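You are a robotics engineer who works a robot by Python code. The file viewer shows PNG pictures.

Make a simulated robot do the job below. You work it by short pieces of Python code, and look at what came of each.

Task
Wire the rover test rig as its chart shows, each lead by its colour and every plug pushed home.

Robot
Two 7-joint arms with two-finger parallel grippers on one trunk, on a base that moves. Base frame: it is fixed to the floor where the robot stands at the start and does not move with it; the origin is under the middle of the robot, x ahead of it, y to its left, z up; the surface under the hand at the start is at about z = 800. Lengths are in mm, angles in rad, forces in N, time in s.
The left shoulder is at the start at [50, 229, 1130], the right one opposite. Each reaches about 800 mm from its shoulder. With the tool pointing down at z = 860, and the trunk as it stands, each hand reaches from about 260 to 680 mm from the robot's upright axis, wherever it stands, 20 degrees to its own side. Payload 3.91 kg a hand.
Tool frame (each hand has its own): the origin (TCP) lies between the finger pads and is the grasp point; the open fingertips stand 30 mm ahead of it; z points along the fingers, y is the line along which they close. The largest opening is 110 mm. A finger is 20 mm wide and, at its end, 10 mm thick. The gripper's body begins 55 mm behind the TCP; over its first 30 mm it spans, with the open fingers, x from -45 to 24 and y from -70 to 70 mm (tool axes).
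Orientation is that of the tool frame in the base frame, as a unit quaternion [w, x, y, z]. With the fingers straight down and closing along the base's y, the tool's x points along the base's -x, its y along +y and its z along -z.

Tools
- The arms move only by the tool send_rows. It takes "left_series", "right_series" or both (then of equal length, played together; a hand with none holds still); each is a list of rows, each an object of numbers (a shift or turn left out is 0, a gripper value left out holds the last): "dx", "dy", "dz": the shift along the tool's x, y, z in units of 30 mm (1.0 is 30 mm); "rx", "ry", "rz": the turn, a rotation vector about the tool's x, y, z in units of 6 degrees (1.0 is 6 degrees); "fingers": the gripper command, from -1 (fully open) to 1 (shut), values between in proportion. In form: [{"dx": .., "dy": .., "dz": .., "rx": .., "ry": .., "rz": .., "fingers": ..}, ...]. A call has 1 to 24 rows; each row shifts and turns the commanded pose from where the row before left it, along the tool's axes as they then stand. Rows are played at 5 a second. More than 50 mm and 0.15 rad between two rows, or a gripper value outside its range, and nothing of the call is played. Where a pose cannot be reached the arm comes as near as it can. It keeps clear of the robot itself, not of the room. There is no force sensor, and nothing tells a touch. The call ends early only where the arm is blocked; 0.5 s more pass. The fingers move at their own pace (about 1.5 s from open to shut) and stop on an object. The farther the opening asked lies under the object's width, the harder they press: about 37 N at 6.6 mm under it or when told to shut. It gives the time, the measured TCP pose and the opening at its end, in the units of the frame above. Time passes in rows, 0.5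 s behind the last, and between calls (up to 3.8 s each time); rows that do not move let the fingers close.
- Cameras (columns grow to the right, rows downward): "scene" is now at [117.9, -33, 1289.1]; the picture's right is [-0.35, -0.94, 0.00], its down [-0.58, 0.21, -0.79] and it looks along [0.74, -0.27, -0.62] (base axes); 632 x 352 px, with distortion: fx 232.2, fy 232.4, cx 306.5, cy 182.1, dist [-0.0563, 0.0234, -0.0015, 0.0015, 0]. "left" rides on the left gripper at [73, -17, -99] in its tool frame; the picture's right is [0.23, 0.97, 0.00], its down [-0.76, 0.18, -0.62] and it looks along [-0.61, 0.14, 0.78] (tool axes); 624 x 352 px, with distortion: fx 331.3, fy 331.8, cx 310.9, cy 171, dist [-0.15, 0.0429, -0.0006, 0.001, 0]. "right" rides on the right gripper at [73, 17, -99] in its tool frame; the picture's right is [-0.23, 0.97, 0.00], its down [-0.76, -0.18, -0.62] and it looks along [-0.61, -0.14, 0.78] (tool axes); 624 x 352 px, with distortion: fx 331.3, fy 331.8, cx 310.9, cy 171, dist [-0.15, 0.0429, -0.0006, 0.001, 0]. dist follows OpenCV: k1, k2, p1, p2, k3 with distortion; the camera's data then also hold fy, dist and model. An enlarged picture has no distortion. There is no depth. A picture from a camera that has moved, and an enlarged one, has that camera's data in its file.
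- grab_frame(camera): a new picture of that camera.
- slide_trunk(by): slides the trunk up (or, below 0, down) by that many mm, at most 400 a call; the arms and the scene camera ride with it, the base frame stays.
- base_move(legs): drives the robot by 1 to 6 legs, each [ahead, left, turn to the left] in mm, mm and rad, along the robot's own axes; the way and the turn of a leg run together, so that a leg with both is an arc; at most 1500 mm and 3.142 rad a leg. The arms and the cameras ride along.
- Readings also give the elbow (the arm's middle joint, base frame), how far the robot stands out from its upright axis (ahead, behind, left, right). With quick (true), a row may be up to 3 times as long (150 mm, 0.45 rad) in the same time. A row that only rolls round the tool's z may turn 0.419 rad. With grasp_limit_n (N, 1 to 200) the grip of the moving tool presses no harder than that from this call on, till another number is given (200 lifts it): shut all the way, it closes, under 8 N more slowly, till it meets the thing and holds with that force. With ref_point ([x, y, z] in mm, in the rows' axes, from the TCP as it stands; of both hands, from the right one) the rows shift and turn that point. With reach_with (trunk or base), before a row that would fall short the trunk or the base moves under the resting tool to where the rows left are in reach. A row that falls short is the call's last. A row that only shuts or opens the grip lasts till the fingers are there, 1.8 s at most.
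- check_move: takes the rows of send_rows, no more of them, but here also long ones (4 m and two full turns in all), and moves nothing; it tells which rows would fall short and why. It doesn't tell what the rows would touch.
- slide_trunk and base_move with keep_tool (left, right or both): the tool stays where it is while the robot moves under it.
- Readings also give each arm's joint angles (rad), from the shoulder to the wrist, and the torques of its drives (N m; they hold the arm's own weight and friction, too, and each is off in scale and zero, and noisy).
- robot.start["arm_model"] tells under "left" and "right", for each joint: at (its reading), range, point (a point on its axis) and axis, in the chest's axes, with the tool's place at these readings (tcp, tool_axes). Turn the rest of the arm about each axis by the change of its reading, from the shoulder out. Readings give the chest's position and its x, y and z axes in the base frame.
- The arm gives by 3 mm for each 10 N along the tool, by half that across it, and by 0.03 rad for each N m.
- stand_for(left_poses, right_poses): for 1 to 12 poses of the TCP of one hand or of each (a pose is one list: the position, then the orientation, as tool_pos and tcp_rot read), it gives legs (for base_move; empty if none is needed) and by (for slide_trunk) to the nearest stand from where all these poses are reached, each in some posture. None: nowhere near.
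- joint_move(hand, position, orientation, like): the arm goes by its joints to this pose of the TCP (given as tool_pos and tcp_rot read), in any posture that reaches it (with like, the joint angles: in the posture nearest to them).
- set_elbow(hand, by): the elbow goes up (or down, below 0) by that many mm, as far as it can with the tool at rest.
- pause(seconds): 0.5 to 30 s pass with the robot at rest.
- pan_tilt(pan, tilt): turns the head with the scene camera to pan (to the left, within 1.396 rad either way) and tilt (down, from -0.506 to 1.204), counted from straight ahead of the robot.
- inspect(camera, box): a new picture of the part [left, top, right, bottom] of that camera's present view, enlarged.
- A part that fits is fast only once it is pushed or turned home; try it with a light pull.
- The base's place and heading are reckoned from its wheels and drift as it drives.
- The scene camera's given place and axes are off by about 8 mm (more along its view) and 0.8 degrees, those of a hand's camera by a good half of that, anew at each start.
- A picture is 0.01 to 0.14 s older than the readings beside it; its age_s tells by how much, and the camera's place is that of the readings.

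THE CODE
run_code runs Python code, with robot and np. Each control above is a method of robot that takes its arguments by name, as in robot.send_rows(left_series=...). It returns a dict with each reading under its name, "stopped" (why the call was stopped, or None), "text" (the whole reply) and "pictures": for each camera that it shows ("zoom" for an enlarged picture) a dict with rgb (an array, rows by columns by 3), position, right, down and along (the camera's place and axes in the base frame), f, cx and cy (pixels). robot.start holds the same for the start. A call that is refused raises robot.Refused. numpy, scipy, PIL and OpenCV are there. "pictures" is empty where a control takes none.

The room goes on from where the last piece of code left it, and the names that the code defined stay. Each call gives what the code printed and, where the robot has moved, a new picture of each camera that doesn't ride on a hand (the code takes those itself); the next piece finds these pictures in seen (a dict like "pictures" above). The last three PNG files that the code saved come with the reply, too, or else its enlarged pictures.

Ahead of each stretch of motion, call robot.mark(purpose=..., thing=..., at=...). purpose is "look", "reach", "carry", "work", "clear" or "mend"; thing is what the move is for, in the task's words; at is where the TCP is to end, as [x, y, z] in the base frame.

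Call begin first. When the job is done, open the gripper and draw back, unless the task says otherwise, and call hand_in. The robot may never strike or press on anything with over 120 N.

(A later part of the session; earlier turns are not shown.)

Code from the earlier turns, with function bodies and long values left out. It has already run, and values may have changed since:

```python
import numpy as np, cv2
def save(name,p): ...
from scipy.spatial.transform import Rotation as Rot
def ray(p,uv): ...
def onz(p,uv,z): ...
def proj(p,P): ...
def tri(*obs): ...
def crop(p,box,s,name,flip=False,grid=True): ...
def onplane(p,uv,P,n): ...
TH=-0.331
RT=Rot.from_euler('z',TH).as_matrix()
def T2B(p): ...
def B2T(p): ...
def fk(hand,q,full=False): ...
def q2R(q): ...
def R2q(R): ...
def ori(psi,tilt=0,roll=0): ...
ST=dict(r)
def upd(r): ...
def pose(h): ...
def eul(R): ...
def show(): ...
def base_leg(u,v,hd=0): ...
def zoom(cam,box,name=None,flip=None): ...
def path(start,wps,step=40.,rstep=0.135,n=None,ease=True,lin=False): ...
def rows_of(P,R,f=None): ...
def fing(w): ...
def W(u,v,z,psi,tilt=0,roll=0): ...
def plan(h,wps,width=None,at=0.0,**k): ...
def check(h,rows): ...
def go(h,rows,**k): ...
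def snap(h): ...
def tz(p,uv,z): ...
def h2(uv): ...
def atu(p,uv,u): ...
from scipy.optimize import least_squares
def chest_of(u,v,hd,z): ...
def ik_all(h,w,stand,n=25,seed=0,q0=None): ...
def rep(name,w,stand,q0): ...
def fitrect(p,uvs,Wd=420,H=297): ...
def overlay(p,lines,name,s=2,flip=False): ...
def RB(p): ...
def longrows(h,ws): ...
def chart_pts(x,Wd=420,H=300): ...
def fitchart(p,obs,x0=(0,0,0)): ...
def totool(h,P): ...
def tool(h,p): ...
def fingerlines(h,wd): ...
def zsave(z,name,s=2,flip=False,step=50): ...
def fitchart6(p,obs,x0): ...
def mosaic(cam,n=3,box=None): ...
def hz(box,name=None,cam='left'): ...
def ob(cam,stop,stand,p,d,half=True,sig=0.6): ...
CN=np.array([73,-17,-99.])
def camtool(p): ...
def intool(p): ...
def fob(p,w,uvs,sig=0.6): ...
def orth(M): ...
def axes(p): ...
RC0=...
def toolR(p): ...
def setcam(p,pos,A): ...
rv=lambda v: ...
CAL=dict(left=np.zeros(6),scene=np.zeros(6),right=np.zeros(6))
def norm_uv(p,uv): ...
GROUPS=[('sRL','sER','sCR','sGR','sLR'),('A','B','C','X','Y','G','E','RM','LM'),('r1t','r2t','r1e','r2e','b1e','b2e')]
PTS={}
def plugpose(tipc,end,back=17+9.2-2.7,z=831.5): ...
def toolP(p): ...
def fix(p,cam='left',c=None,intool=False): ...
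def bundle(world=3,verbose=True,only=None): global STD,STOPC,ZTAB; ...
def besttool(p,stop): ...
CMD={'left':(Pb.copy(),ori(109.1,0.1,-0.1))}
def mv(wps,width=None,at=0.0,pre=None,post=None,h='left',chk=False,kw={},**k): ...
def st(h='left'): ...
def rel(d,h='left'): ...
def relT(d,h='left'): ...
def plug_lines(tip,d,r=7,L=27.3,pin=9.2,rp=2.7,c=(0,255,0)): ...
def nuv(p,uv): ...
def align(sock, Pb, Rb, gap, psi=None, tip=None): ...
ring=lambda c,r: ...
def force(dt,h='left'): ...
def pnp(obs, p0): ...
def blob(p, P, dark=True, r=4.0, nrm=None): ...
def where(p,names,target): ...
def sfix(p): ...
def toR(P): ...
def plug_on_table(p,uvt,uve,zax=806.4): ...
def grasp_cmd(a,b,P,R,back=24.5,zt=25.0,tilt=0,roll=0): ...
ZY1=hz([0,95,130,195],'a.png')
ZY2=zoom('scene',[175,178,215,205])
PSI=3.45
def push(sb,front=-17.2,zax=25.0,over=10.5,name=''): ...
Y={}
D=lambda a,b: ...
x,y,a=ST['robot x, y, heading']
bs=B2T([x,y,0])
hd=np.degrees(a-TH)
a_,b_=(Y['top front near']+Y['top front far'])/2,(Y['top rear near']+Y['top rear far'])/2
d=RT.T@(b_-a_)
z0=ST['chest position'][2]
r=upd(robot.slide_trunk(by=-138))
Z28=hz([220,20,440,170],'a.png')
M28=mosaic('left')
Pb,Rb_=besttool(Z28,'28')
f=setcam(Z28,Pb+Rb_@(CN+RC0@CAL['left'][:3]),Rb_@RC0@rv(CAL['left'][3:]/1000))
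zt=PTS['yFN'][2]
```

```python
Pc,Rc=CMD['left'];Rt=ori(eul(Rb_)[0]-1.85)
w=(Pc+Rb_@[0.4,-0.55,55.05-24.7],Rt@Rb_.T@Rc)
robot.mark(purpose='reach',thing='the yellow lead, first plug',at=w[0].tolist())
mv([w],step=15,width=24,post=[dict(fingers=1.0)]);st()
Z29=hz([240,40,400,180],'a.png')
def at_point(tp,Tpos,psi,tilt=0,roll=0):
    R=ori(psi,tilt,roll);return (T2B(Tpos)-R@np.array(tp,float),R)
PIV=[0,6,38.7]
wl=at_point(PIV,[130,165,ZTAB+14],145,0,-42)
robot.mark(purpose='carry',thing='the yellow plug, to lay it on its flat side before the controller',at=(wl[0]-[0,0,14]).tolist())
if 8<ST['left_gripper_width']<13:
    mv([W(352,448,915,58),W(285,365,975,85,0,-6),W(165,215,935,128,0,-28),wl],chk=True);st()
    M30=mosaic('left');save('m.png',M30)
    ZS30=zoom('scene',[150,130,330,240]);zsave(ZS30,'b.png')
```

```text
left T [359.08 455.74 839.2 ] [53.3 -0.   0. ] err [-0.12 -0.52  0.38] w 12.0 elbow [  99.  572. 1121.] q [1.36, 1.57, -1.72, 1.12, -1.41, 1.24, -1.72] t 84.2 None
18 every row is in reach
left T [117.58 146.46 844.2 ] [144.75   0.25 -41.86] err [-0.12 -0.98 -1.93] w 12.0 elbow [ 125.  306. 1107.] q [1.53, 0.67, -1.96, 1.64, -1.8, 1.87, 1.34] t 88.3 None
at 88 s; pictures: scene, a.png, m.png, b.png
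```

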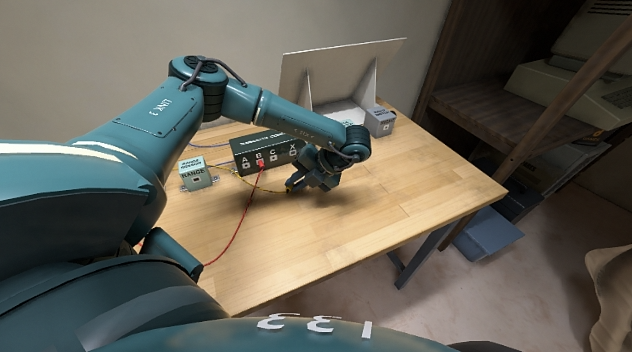

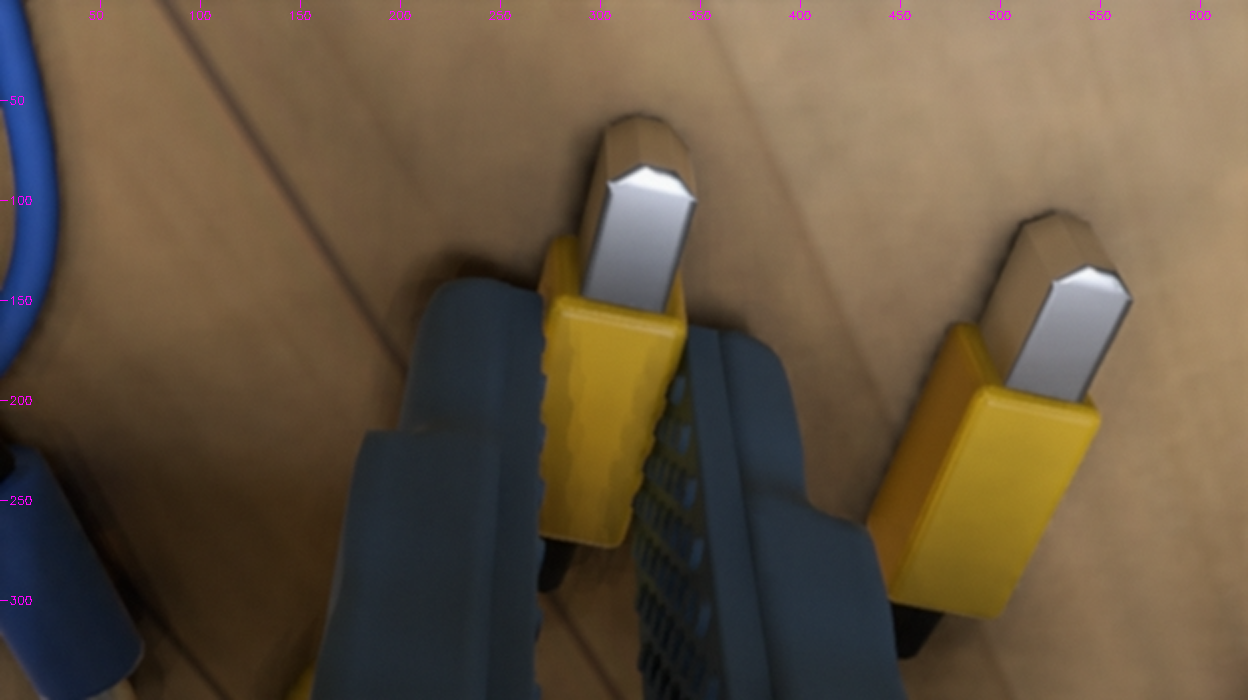

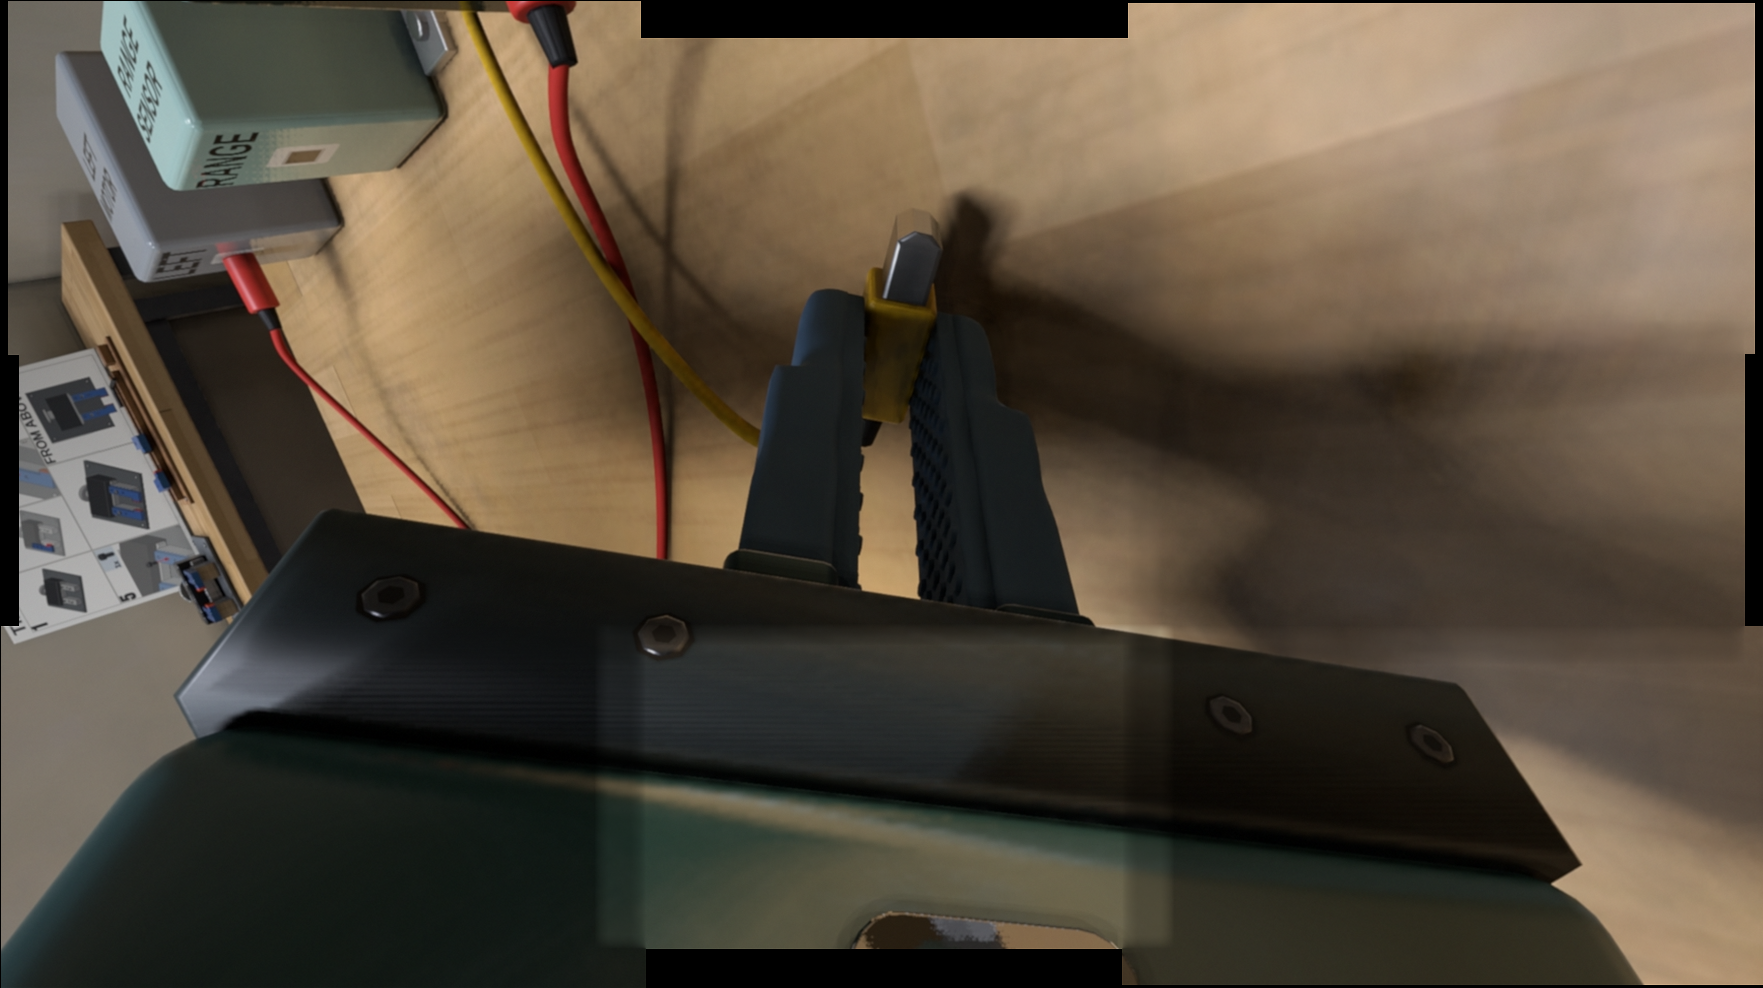

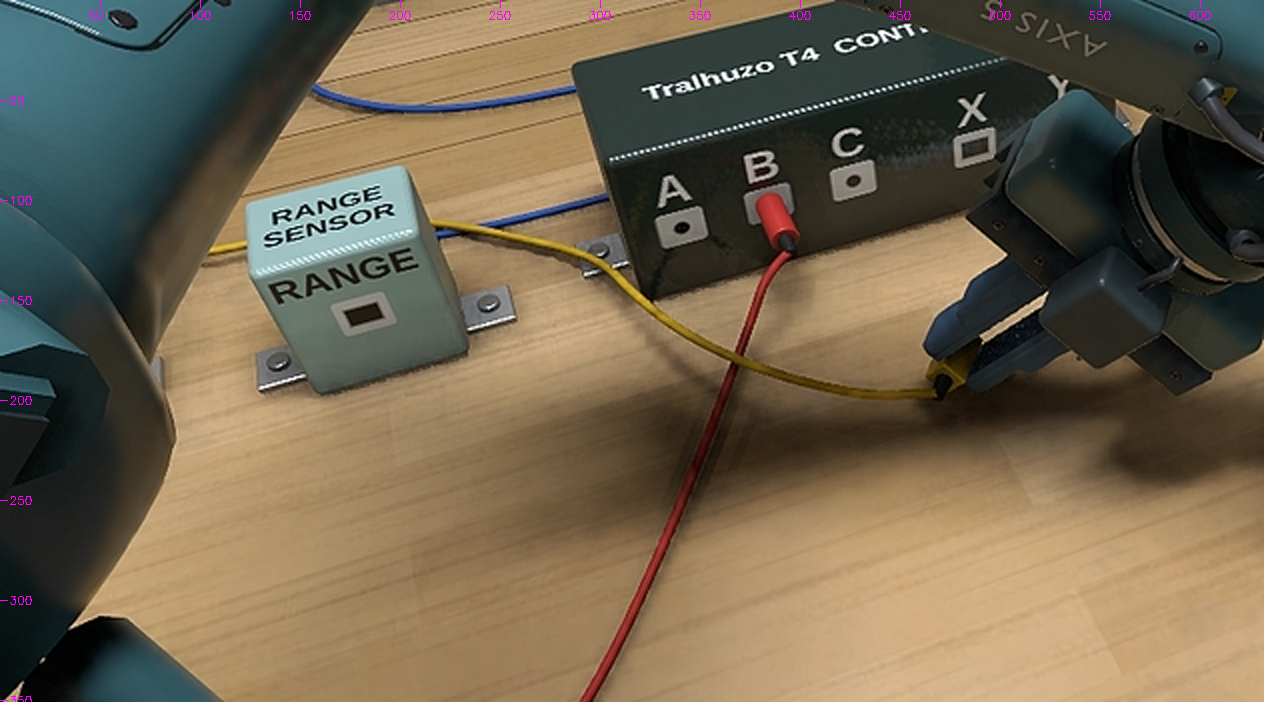

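```python
Pn,Rn=toolP(M30),toolR(M30);print(B2T(Pn),B2T(CMD['left'][0]),'grasp z',toolP(Z29)[2])
PIV=np.array([0,6,toolP(Z29)[2]-ZTAB]);print(PIV)
def lay_flat(Pn,Rn,PIV,psi,thing):
    Pc,Rc=CMD['left'];Pe=0.7*Pn+0.3*Pc;zerr=Pe[2]-Pc[2]
    dz=(Pe+Rn@PIV)[2]-ZTAB;print('pivot above table',round(dz,1),'finger',round((Pe+Rn@[0,16,30])[2]-ZTAB,1))
    w0=(Pc-[0,0,dz+0.5],Rc)
    robot.mark(purpose='carry',thing=thing,at=w0[0].tolist())
    mv([w0],n=3);st();tq=np.array(ST['left_joint torques'])
    side=Rc[:,1].copy();side[2]=0;side/=np.linalg.norm(side)
    C=np.array([0,17.6,30.]);c0=w0[0]+Rc@C;zc=ZTAB+0.4-zerr
    ws=[]
    for s,rl in((1,-42),(7,-40),(15,-36),(24,-33)):
        R=ori(psi,0,rl);c=c0+side*s;c[2]=zc;ws.append((c-R@C,R))
    robot.mark(purpose='work',thing=thing+', tipped onto its flat side',at=ws[-1][0].tolist())
    P,R=np.array([w0[0]]+[w[0] for w in ws]),np.array([Rc]+[w[1] for w in ws])
    rows=rows_of(P,R);rows[0]['fingers']=fing(15.2)
    r=go('left',rows);CMD['left']=pose('left') if r['stopped'] else ws[-1];st()
lay_flat(Pn,Rn,PIV,145,'the yellow plug')
Z31=hz([200,30,420,180],'a.png')
ZS31=zoom('scene',[260,165,320,210]);zsave(ZS31,'b.png')
```

```text
[117.65 147.   844.48] [117.7  147.44 846.13] grasp z 839.1775026771867
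[ 0.    6.   39.82]
pivot above table 12.0 finger 12.6
left T [117.86 146.88 832.3 ] [144.75   0.25 -41.86] err [ 0.16 -0.56 -1.35] w 12.0 elbow [ 122.  297. 1114.] q [1.52, 0.65, -2.02, 1.61, -1.8, 1.81, 1.35] t 89.1 None
left T [105.38 132.75 835.4 ] [144.94  -0.22 -32.85] err [-1.67  0.54 -0.26] w 14.6 elbow [ 129.  312. 1115.] q [1.52, 0.7, -1.96, 1.66, -1.78, 1.72, 1.34] t 90.3 None
at 90 s; pictures: scene, a.png, b.png
```

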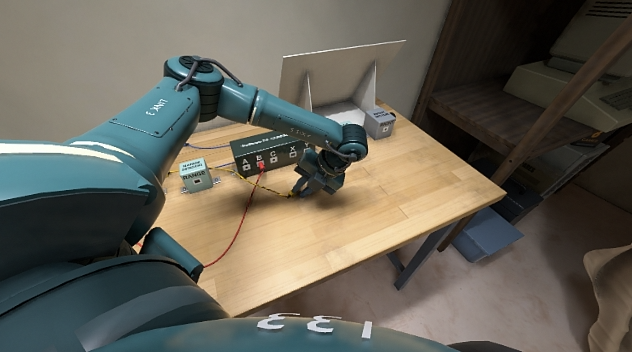

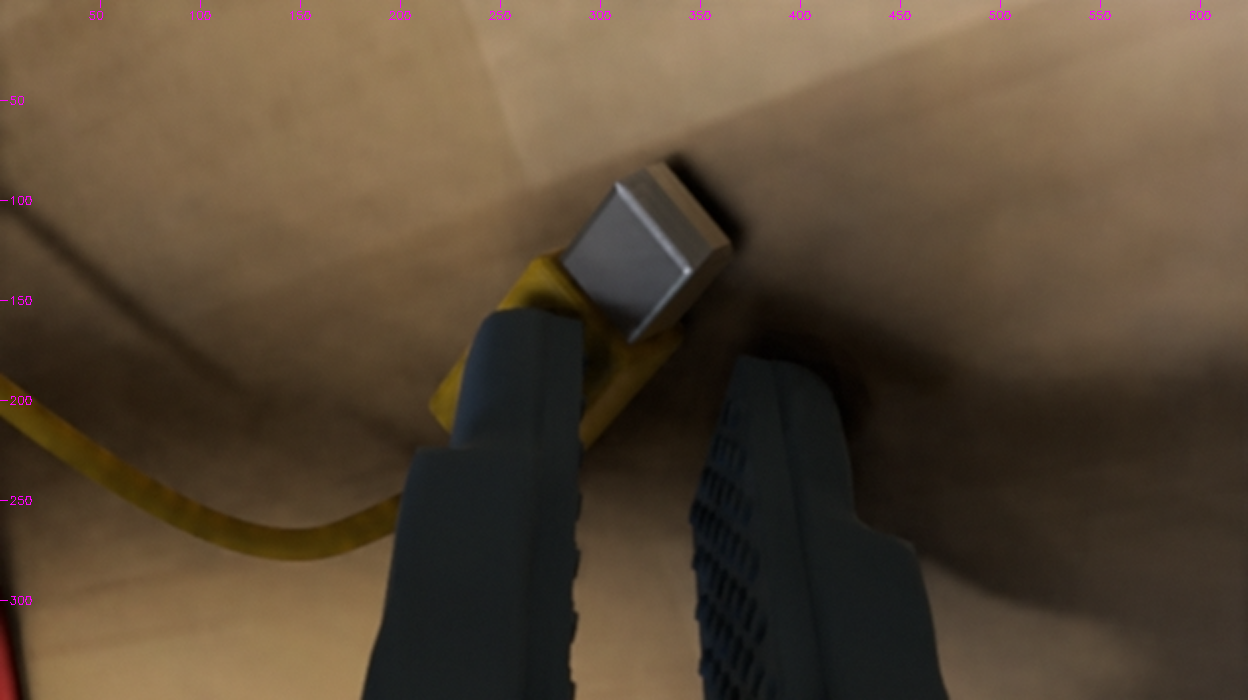

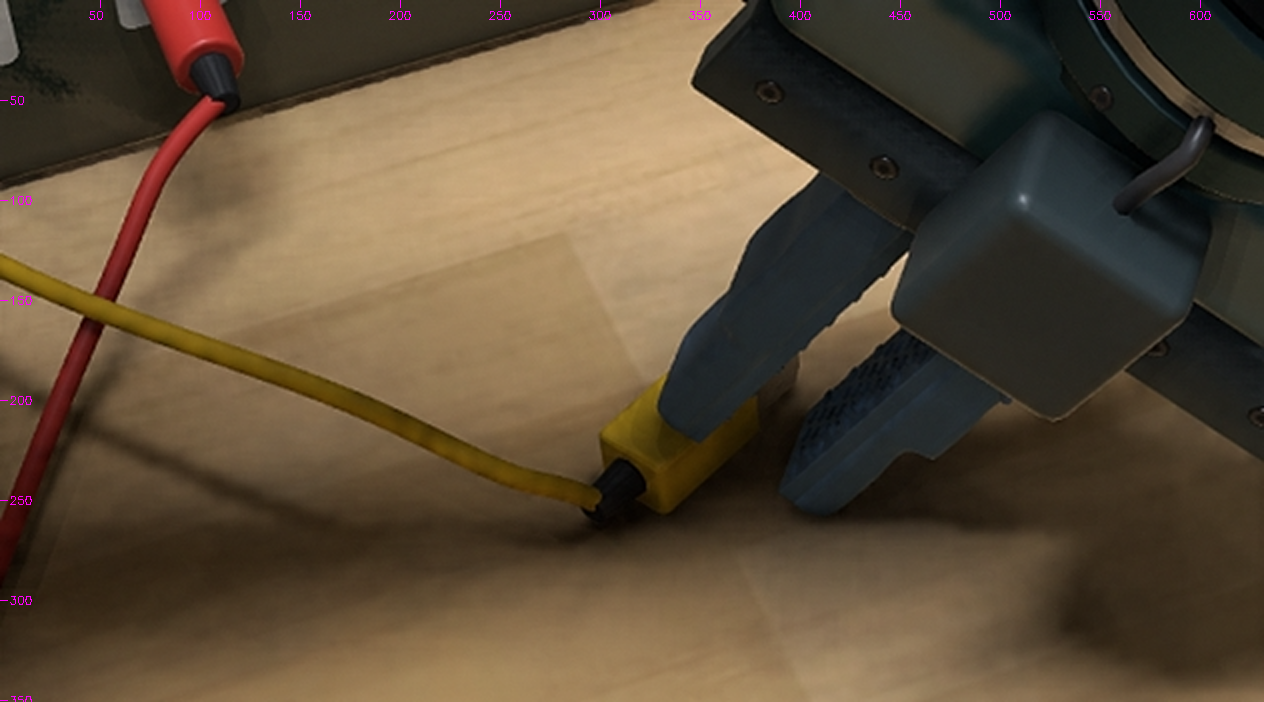

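```python
f=fix(Z31);zt=ZTAB+6.1+3.85
c=[onz(f,h2(uv),zt) for uv in[(618,185),(688,272),(562,262),(630,342)]]
fr,ba=(c[0]+c[1])/2,(c[2]+c[3])/2;d=(fr-ba)/np.linalg.norm(fr-ba);dT=RT.T@d;ps=np.degrees(np.arctan2(dT[1],dT[0]))
gc=B2T(ba-d*15);print(np.linalg.norm(c[0]-c[1]),np.linalg.norm(fr-ba),gc,ps)
def turn_rows(h,w1,dpsi,w2,width=None):
    # eased path to w1, a quick pure roll by dpsi (deg, to the left), then on to w2
    P,R,_,_=path(CMD[h],[w1]);rows=rows_of(P,R)
    n=max(2,int(np.ceil(abs(dpsi)/21))+1);wt=np.ones(n);wt[0]=wt[-1]=0.55;wt*=dpsi/wt.sum()
    rows+=[dict(rz=float(-a/6)) for a in wt]
    mid=(w1[0],w1[1]@Rot.from_euler('z',-dpsi,degrees=True).as_matrix())
    P,R,_,_=path(mid,w2,step=30);rows+=rows_of(P,R)
    if width is not None: rows[2]['fingers']=fing(width)
    return rows,w2[-1]
rows,wend=turn_rows('left',W(gc[0],gc[1],876,122),ps+12-122,[W(gc[0],gc[1],857,ps)],width=30)
check('left',rows)
```

```text
10.92333639341718 10.81985697559335 [120.91 160.33 809.3 ] -58.19292308320224
21 every row is in reach
at 90 s; pictures: scene
```

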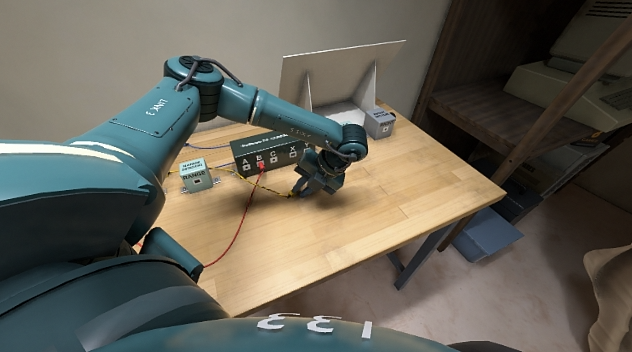

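```python
robot.mark(purpose='reach',thing='the yellow lead, first plug, across its width',at=T2B([gc[0],gc[1],831]).tolist())
r=go('left',rows);CMD['left']=pose('left') if r['stopped'] else wend;st()
Z32=hz([240,40,440,180],'a.png')
ZS32=zoom('scene',[130,130,330,240]);zsave(ZS32,'b.png')
```

```text
left T [121.46 161.65 857.1 ] [-58.37   0.16  -0.02] err [0.55 1.32 0.1 ] w 29.9 elbow [ 141.  450. 1131.] q [1.59, 1.15, -1.87, 1.9, -1.66, 1.3, -2.44] t 95.0 None
at 95 s; pictures: scene, a.png, b.png
```

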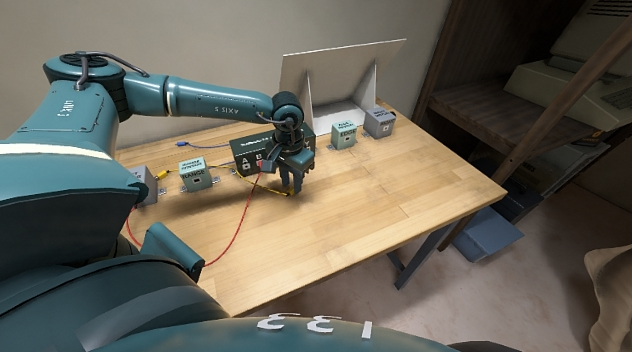

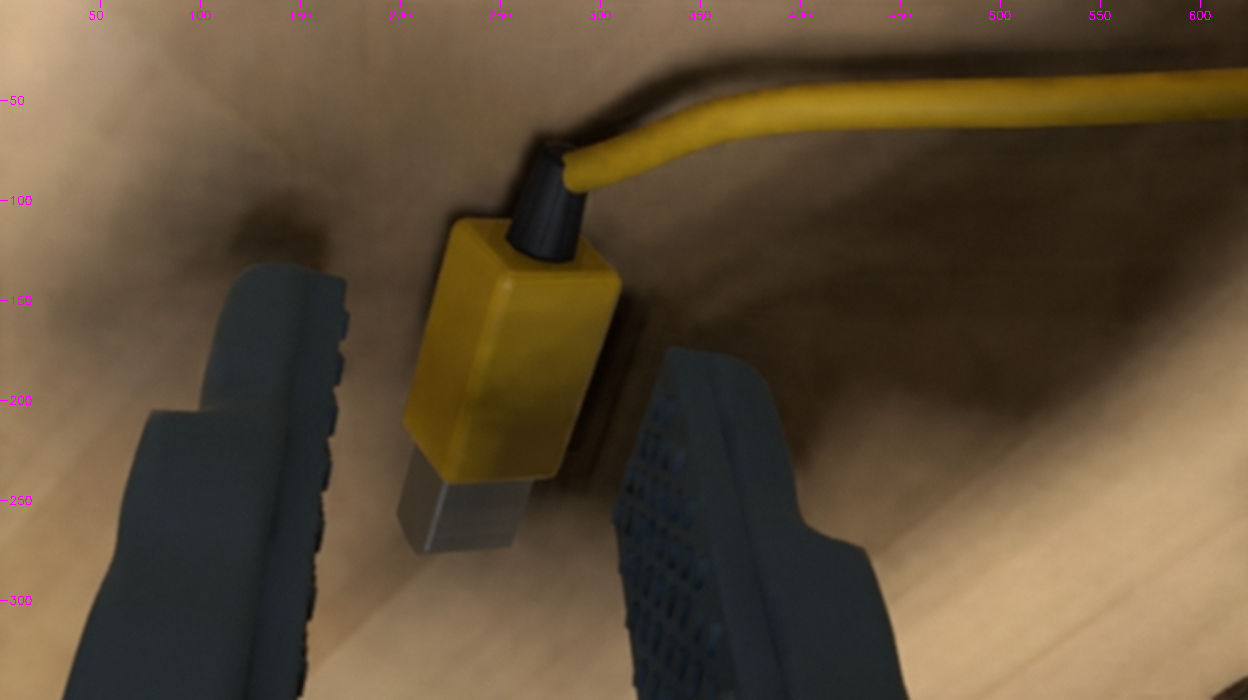

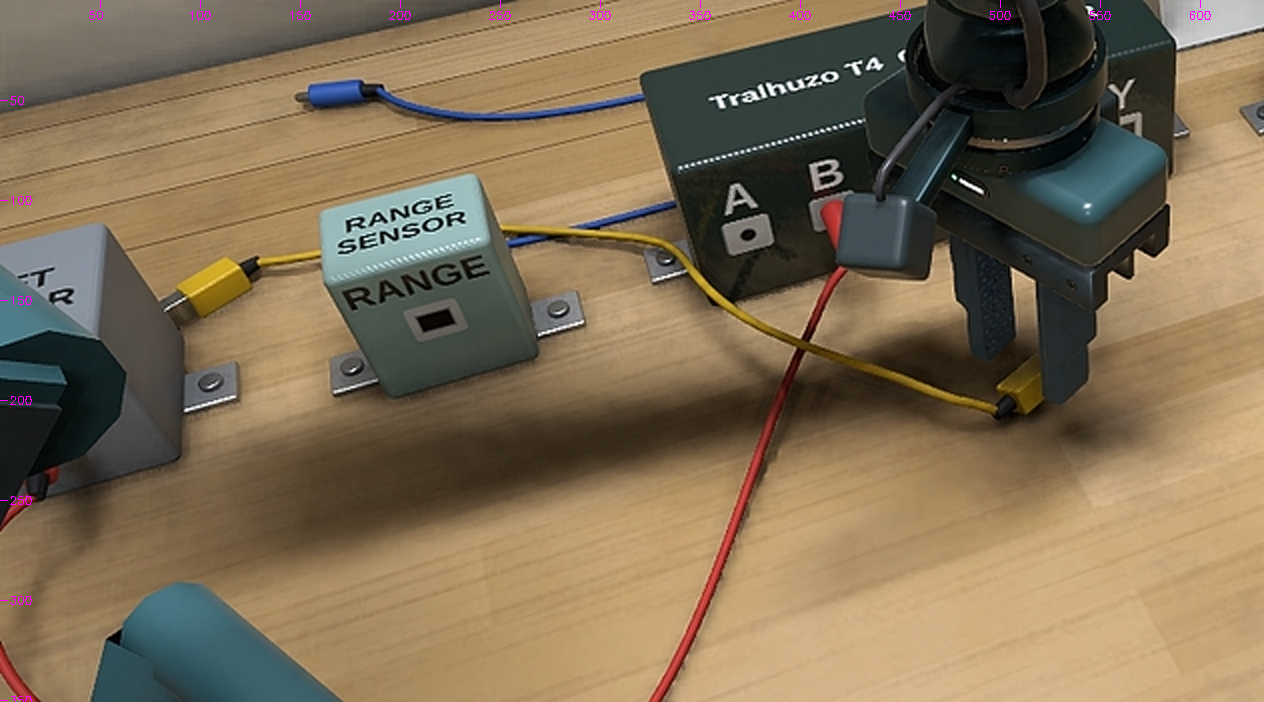

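```python
def fitplug(p,obs,x0,rest=True,dims=(14.2,12.3,25.0),intool=False,fit_dims=False):
    # plug frame: x toward the tip, origin at the middle of the body's front face; wide side along y
    Wd,H,Ln=dims;e=0.35
    def model(k):
        s,sy,sz=k
        return dict(f=(-e,sy*(Wd/2-e),sz*(H/2-e)),r=(-Ln+e,sy*(Wd/2-e),sz*(H/2-e)),t=(10.9,sy*5.5,sz*3.8),b=(0,sy*5.5,sz*3.8),e=(-Ln-9.3,0,0))[s]
    f=fix(p,intool=intool) if 'tool' in p else sfix(p)
    def PR(x): return (x[:3],Rot.from_euler('ZYX',x[3:],degrees=True).as_matrix()) if intool else (T2B(x[:3]),RT@Rot.from_euler('ZYX',x[3:],degrees=True).as_matrix())
    def res(x):
        P,R=PR(x);o=[proj(f,P+R@np.array(model(k)))-h2(uv) for k,uv in obs.items()]
        if rest and not intool:
            zz=[(P+R@np.array([a,b*Wd/2,c*H/2]))[2] for a in(0,-Ln) for b in(1,-1) for c in(1,-1)];o.append([(min(zz)-ZTAB)/0.3,x[4]/3])
        return np.concatenate(o)
    s=least_squares(res,x0);print('plug',s.x,'res',np.round(s.fun,1));return PR(s.x)
Pp,Rp=fitplug(Z32,{('r',-1,-1):(457,221),('r',-1,1):(507,283),('r',1,1):(618,281),('f',-1,-1):(406,424),('f',-1,1):(450,480),('f',1,1):(554,474),('t',-1,1):(425,550),('t',1,1):(512,545),('t',-1,-1):(399,515),('e',0,0):(562,155)},[128,148,807,-58,0,-25])
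Pn,Rn=toolP(Z32),toolR(Z32);print('front centre in tool',Rn.T@(Pp-Pn),'axis',Rn.T@Rp[:,0],'wide dir',Rn.T@Rp[:,1])
```

```text
plug [131.46 149.24 809.03 -59.38  -1.83 -26.51] res [-0.4  1.1  0.  -3.  -0.1 -1.3 -0.5 -0.8 -0.3  0.1 -0.3 -0.1  1.5  0.9 -1.  -0.2  0.7 -0.8  0.3  3.8  0.7 -0.6]
front centre in tool [-16.02   3.04  47.13] axis [-1.   -0.02 -0.03] wide dir [-0.03  0.89  0.45]
at 95 s; pictures: none, as the robot has not moved
```

```python
Pc,Rc=CMD['left'];dpsi=-59.3-eul(Rn)[0];Rt=ori(-59.3)
Pt=Pn+Rn@[0.5,-1.5,0];Pt[2]=ZTAB+31.3
w=(Pc+Pt-Pn,Rt@Rn.T@Rc);print(B2T(w[0]),eul(w[1]))
robot.mark(purpose='reach',thing='the yellow lead, first plug, across its width',at=w[0].tolist())
mv([w],step=15,post=[dict(fingers=1.0)]);st()
Z33=hz([240,60,400,190],'a.png')
ZS33=zoom('scene',[260,165,320,210]);zsave(ZS33,'b.png')
```

```text
[119.37 159.97 831.56] [-59.17  -0.22  -0.05]
left T [118.93 161.31 830.3 ] [-59.27  -0.     0.  ] err [-0.44  1.34 -1.26] w 17.7 elbow [ 142.  445. 1120.] q [1.54, 1.13, -1.89, 1.87, -1.69, 1.24, -2.45] t 96.7 None
at 97 s; pictures: scene, a.png, b.png
```

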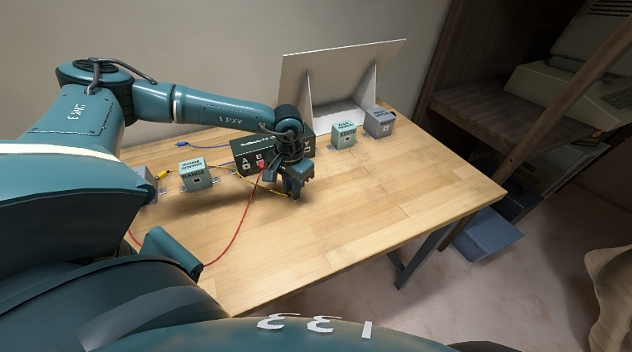

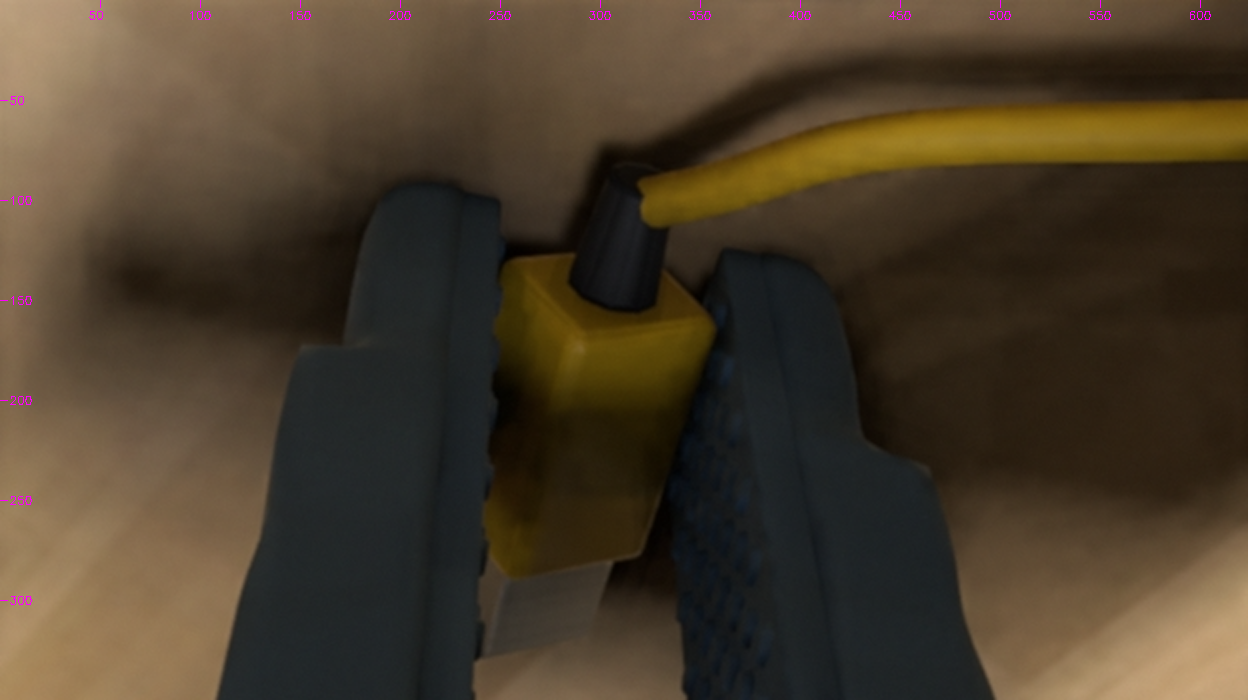

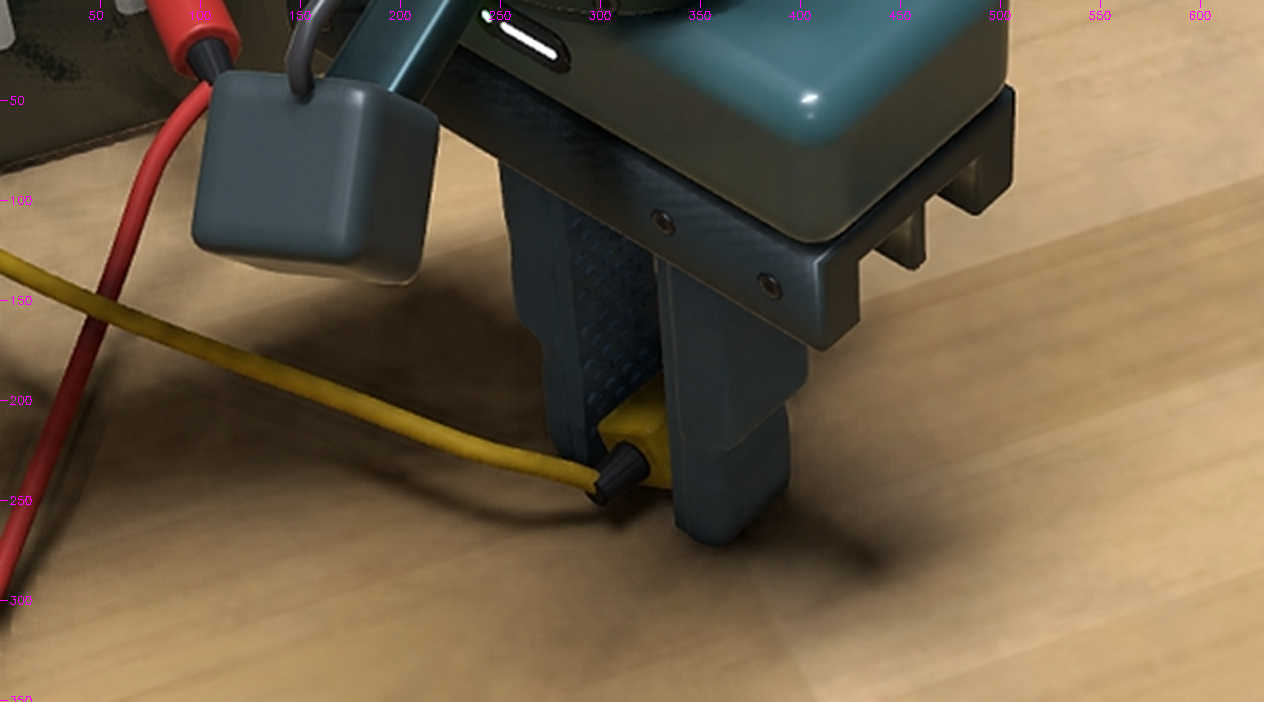

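```python
Z33b=hz([275,85,365,175]);
def enh(z,name,g=0.6):
    q=dict(z);a=(z['rgb']/255.)**g;a=a/np.percentile(a,99.5);q['rgb']=(a.clip(0,1)*255).astype(np.uint8);zsave(q,name);return q
enh(Z33b,'a.png')
Pp,Rp=fitplug(Z33,{('r',-1,-1):(512,260),('r',-1,1):(580,343),('r',1,1):(712,323),('f',-1,1):(510,576),('f',1,1):(638,552),('t',-1,1):(483,657),('t',1,1):(585,638),('e',0,0):(634,178)},[128,148,807,-58,0,-35])
Pn,Rn=toolP(Z33),toolR(Z33);print('front centre in tool',Rn.T@(Pp-Pn),'axis',Rn.T@Rp[:,0],'wide dir',Rn.T@Rp[:,1])
```

```text
plug [126.25 146.7  809.52 -59.76  -2.23 -31.1 ] res [-3.   0.9 -0.9 -4.1  0.  -0.3  0.8 -0.1 -0.7  0.7  1.5 -0.3 -0.4 -1.   2.7  3.9  0.9 -0.7]
front centre in tool [-16.67  -0.3   20.53] axis [-1.   -0.01 -0.04] wide dir [-0.03  0.86  0.52]
at 97 s; pictures: a.png
```

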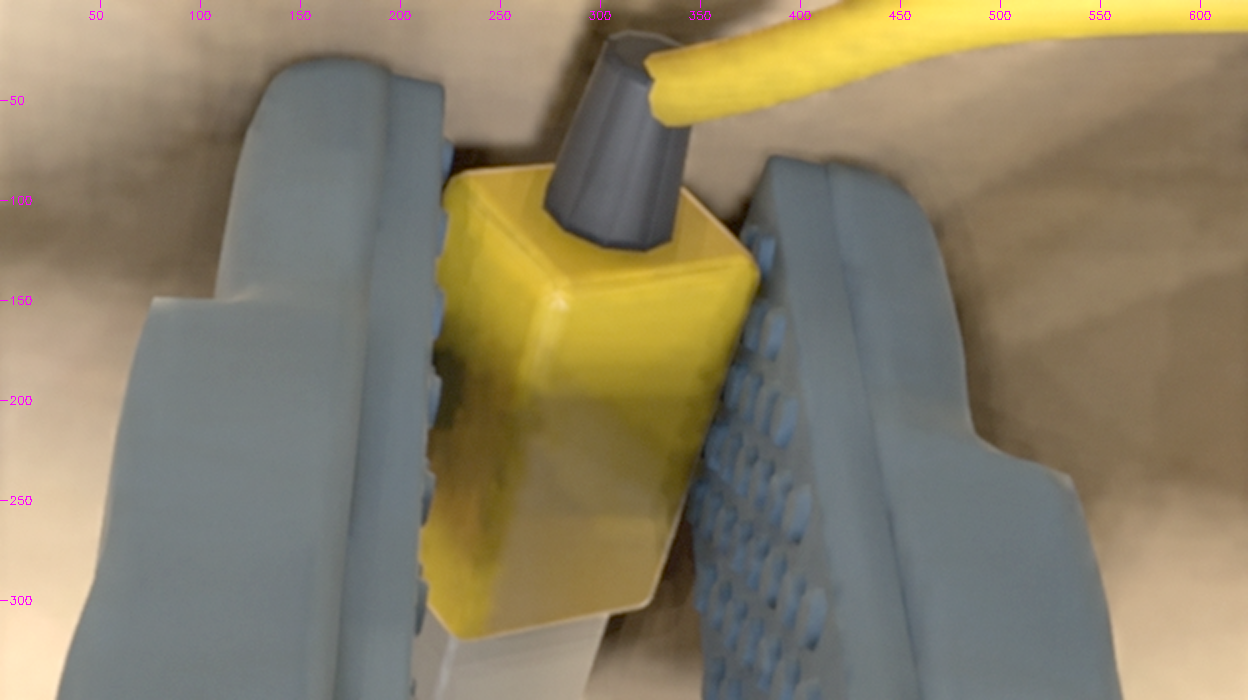

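```python
YO={('r',-1,-1):(458,179),('r',-1,1):(559,296),('r',1,1):(751,264),('f',-1,1):(459,634),('f',1,1):(647,600),('e',0,0):(652,56)}
Pq,Rq=fitplug(Z33b,YO,[126,147,809,-59.5,0,-31])
Pp_t,Rp_t=Rn.T@(Pq-Pn),Rn.T@Rq;print(Pp_t,Rp_t.round(3).tolist())
def inhand(Pt,roll,pitch=0,yaw=0):
    # plug pose in the tool frame; roll/pitch/yaw as seen with the tool upright
    return np.array(Pt,float),np.diag([-1.,1,-1])@Rot.from_euler('ZYX',[yaw,pitch,roll],degrees=True).as_matrix()
print(Rot.from_matrix(np.diag([-1.,1,-1])@Rp_t).as_euler('ZYX',degrees=True))
HOLD=inhand([-16.7,-0.2,21.1],-31.5,-0.8,-0.3)
def yalign(sock,gap,hold=None,Pb=None,Rb=None):
    Pt_,Rt_=hold or HOLD;Rpl=RT@Rot.from_euler('z',PSI,degrees=True).as_matrix();Rt=Rpl@Rt_.T
    Pt=sock-Rpl[:,0]*(gap+13.5)-Rt@Pt_
    if Pb is None: return (Pt,Rt)
    Pc,Rc=CMD['left'];return (Pc+Pt-Pb,Rt@Rb.T@Rc)
w=yalign(PTS['X'],12);print(B2T(w[0]),eul(w[1]))
robot.mark(purpose='carry',thing='the yellow lead, first plug, to controller socket X',at=yalign(PTS['X'],-13.5)[0].tolist())
mv([W(128,150,856,-45,0,5),w],chk=True);st()
M34=mosaic('left');save('m.png',M34)
Z34=hz([255,85,385,195]);enh(Z34,'a.png')
ZS34=zoom('scene',[262,135,322,180]);enh(ZS34,'b.png');
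```

```text
plug [126.29 146.8  809.18 -59.71  -1.01 -31.33] res [-1.9 -1.2  0.3 -4.6  2.2  0.7  1.8 -0.2 -1.1 -0.8 -1.4  5.6  1.5 -0.3]
[-16.6   -0.21  20.86] [[-1.0, -0.016, 0.01], [-0.009, 0.854, 0.519], [-0.017, 0.519, -0.854]]
[ -0.49  -0.95 -31.28]
[196.7  103.31 857.67] [ 3.8  -0.62 31.5 ]
11 every row is in reach
left T [197.17 103.5  857.8 ] [ 4.   -0.61 31.28] err [0.46 0.19 0.13] w 17.7 elbow [ 115.  277. 1110.] q [1.52, 0.57, -1.91, 0.95, -1.48, 1.79, -1.75] t 99.4 None
at 99 s; pictures: scene, m.png, a.png, b.png
```

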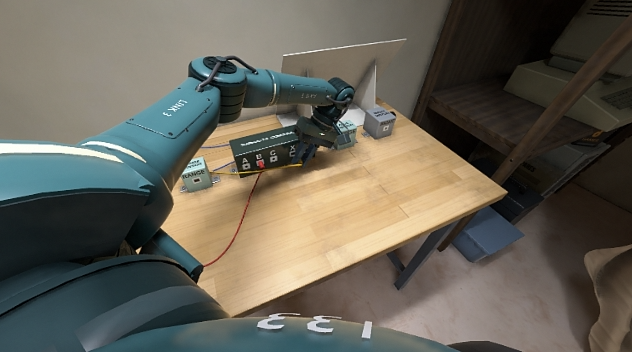

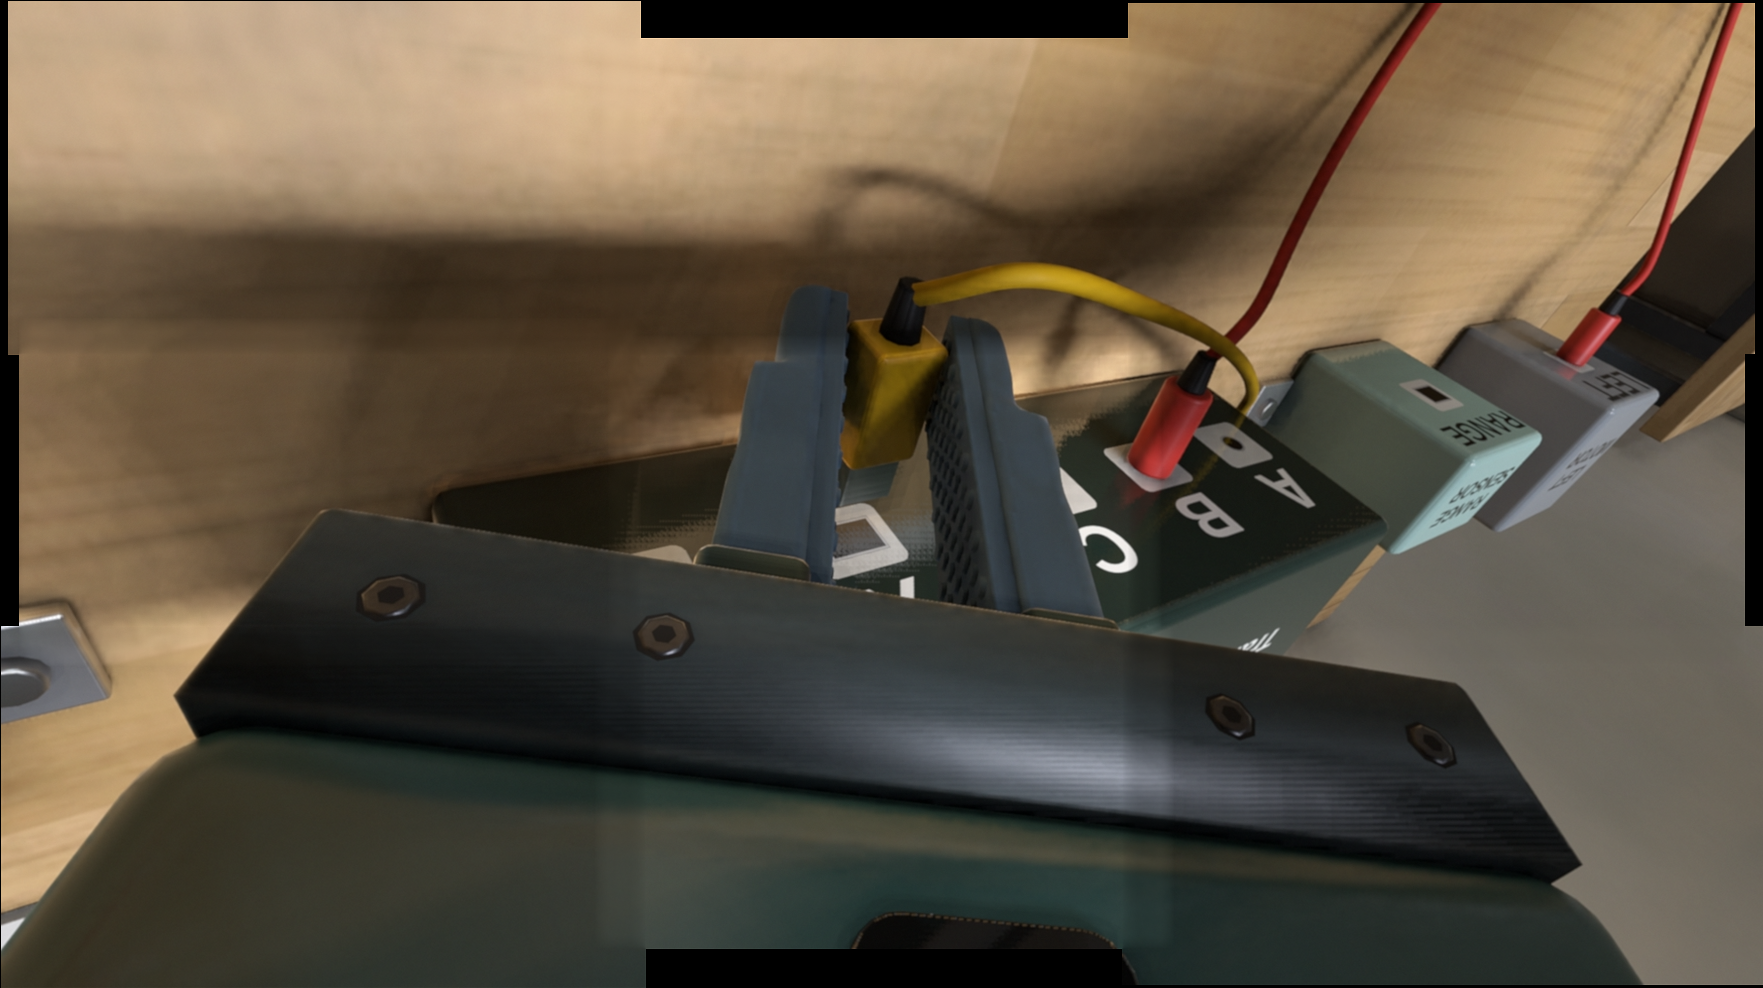

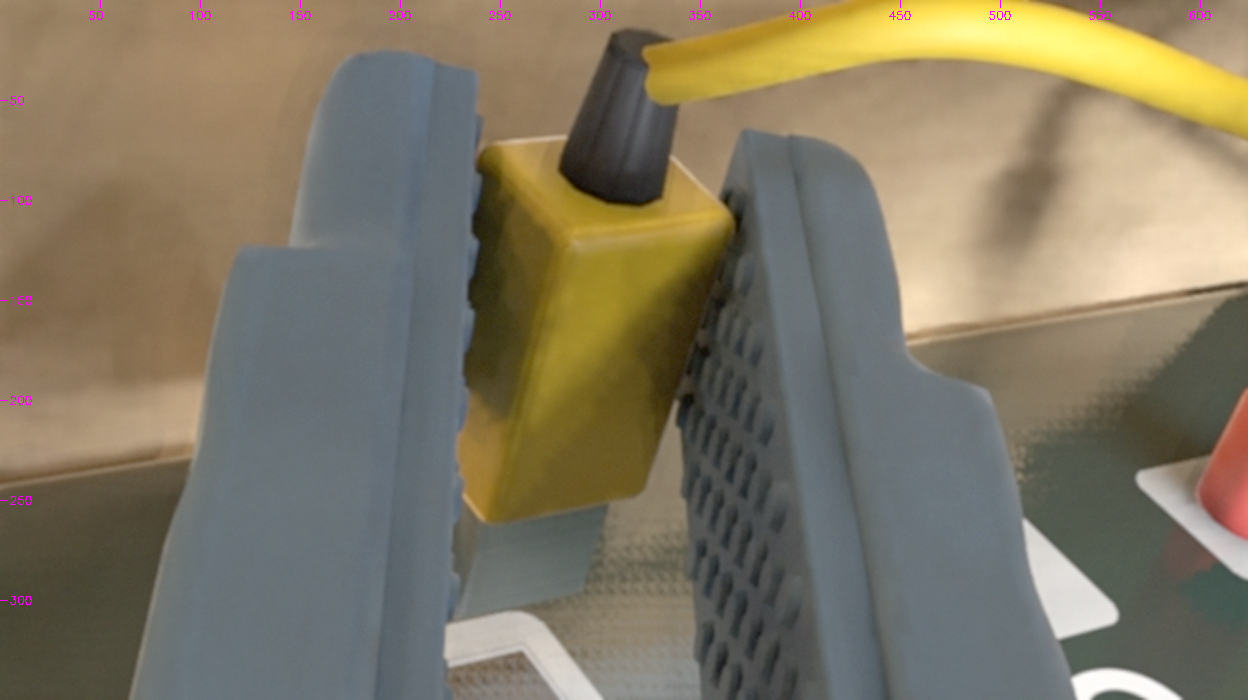

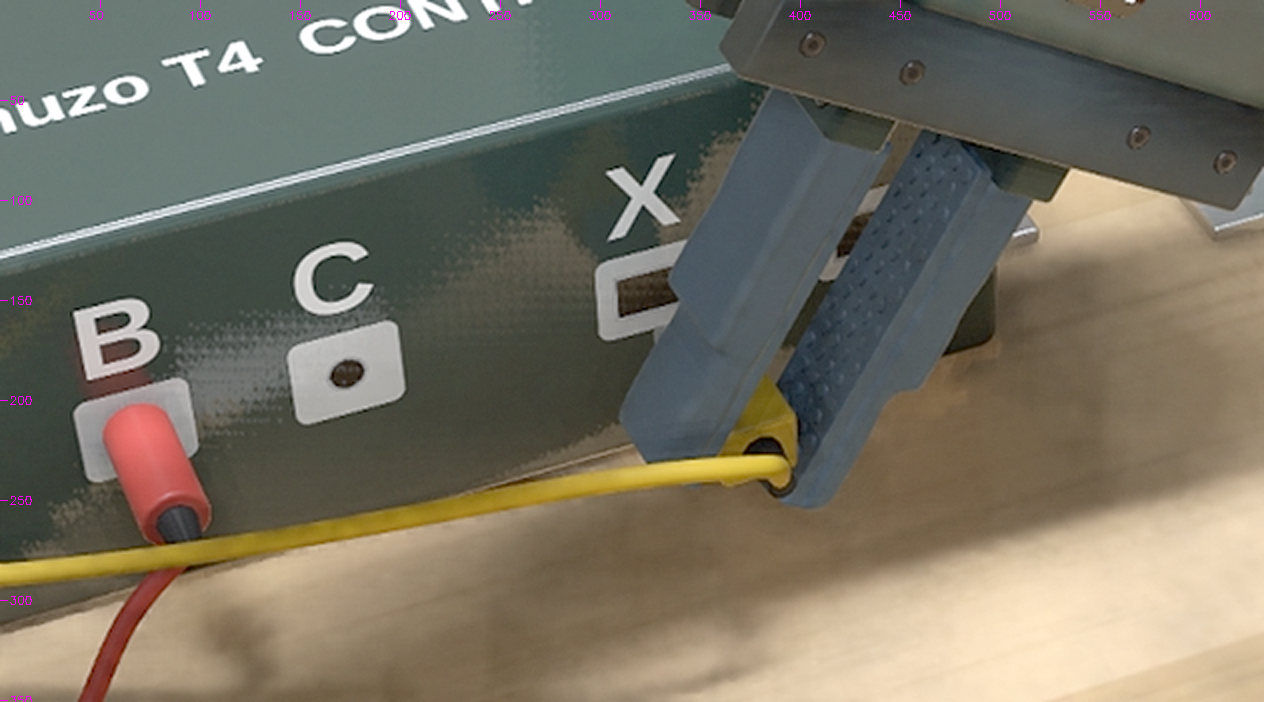

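```python
Z34b=hz([280,150,350,210]);enh(Z34b,'a.png',0.8)
Z34c=hz([400,110,540,180],'b.png')
```

```text
at 99 s; pictures: a.png, b.png
```

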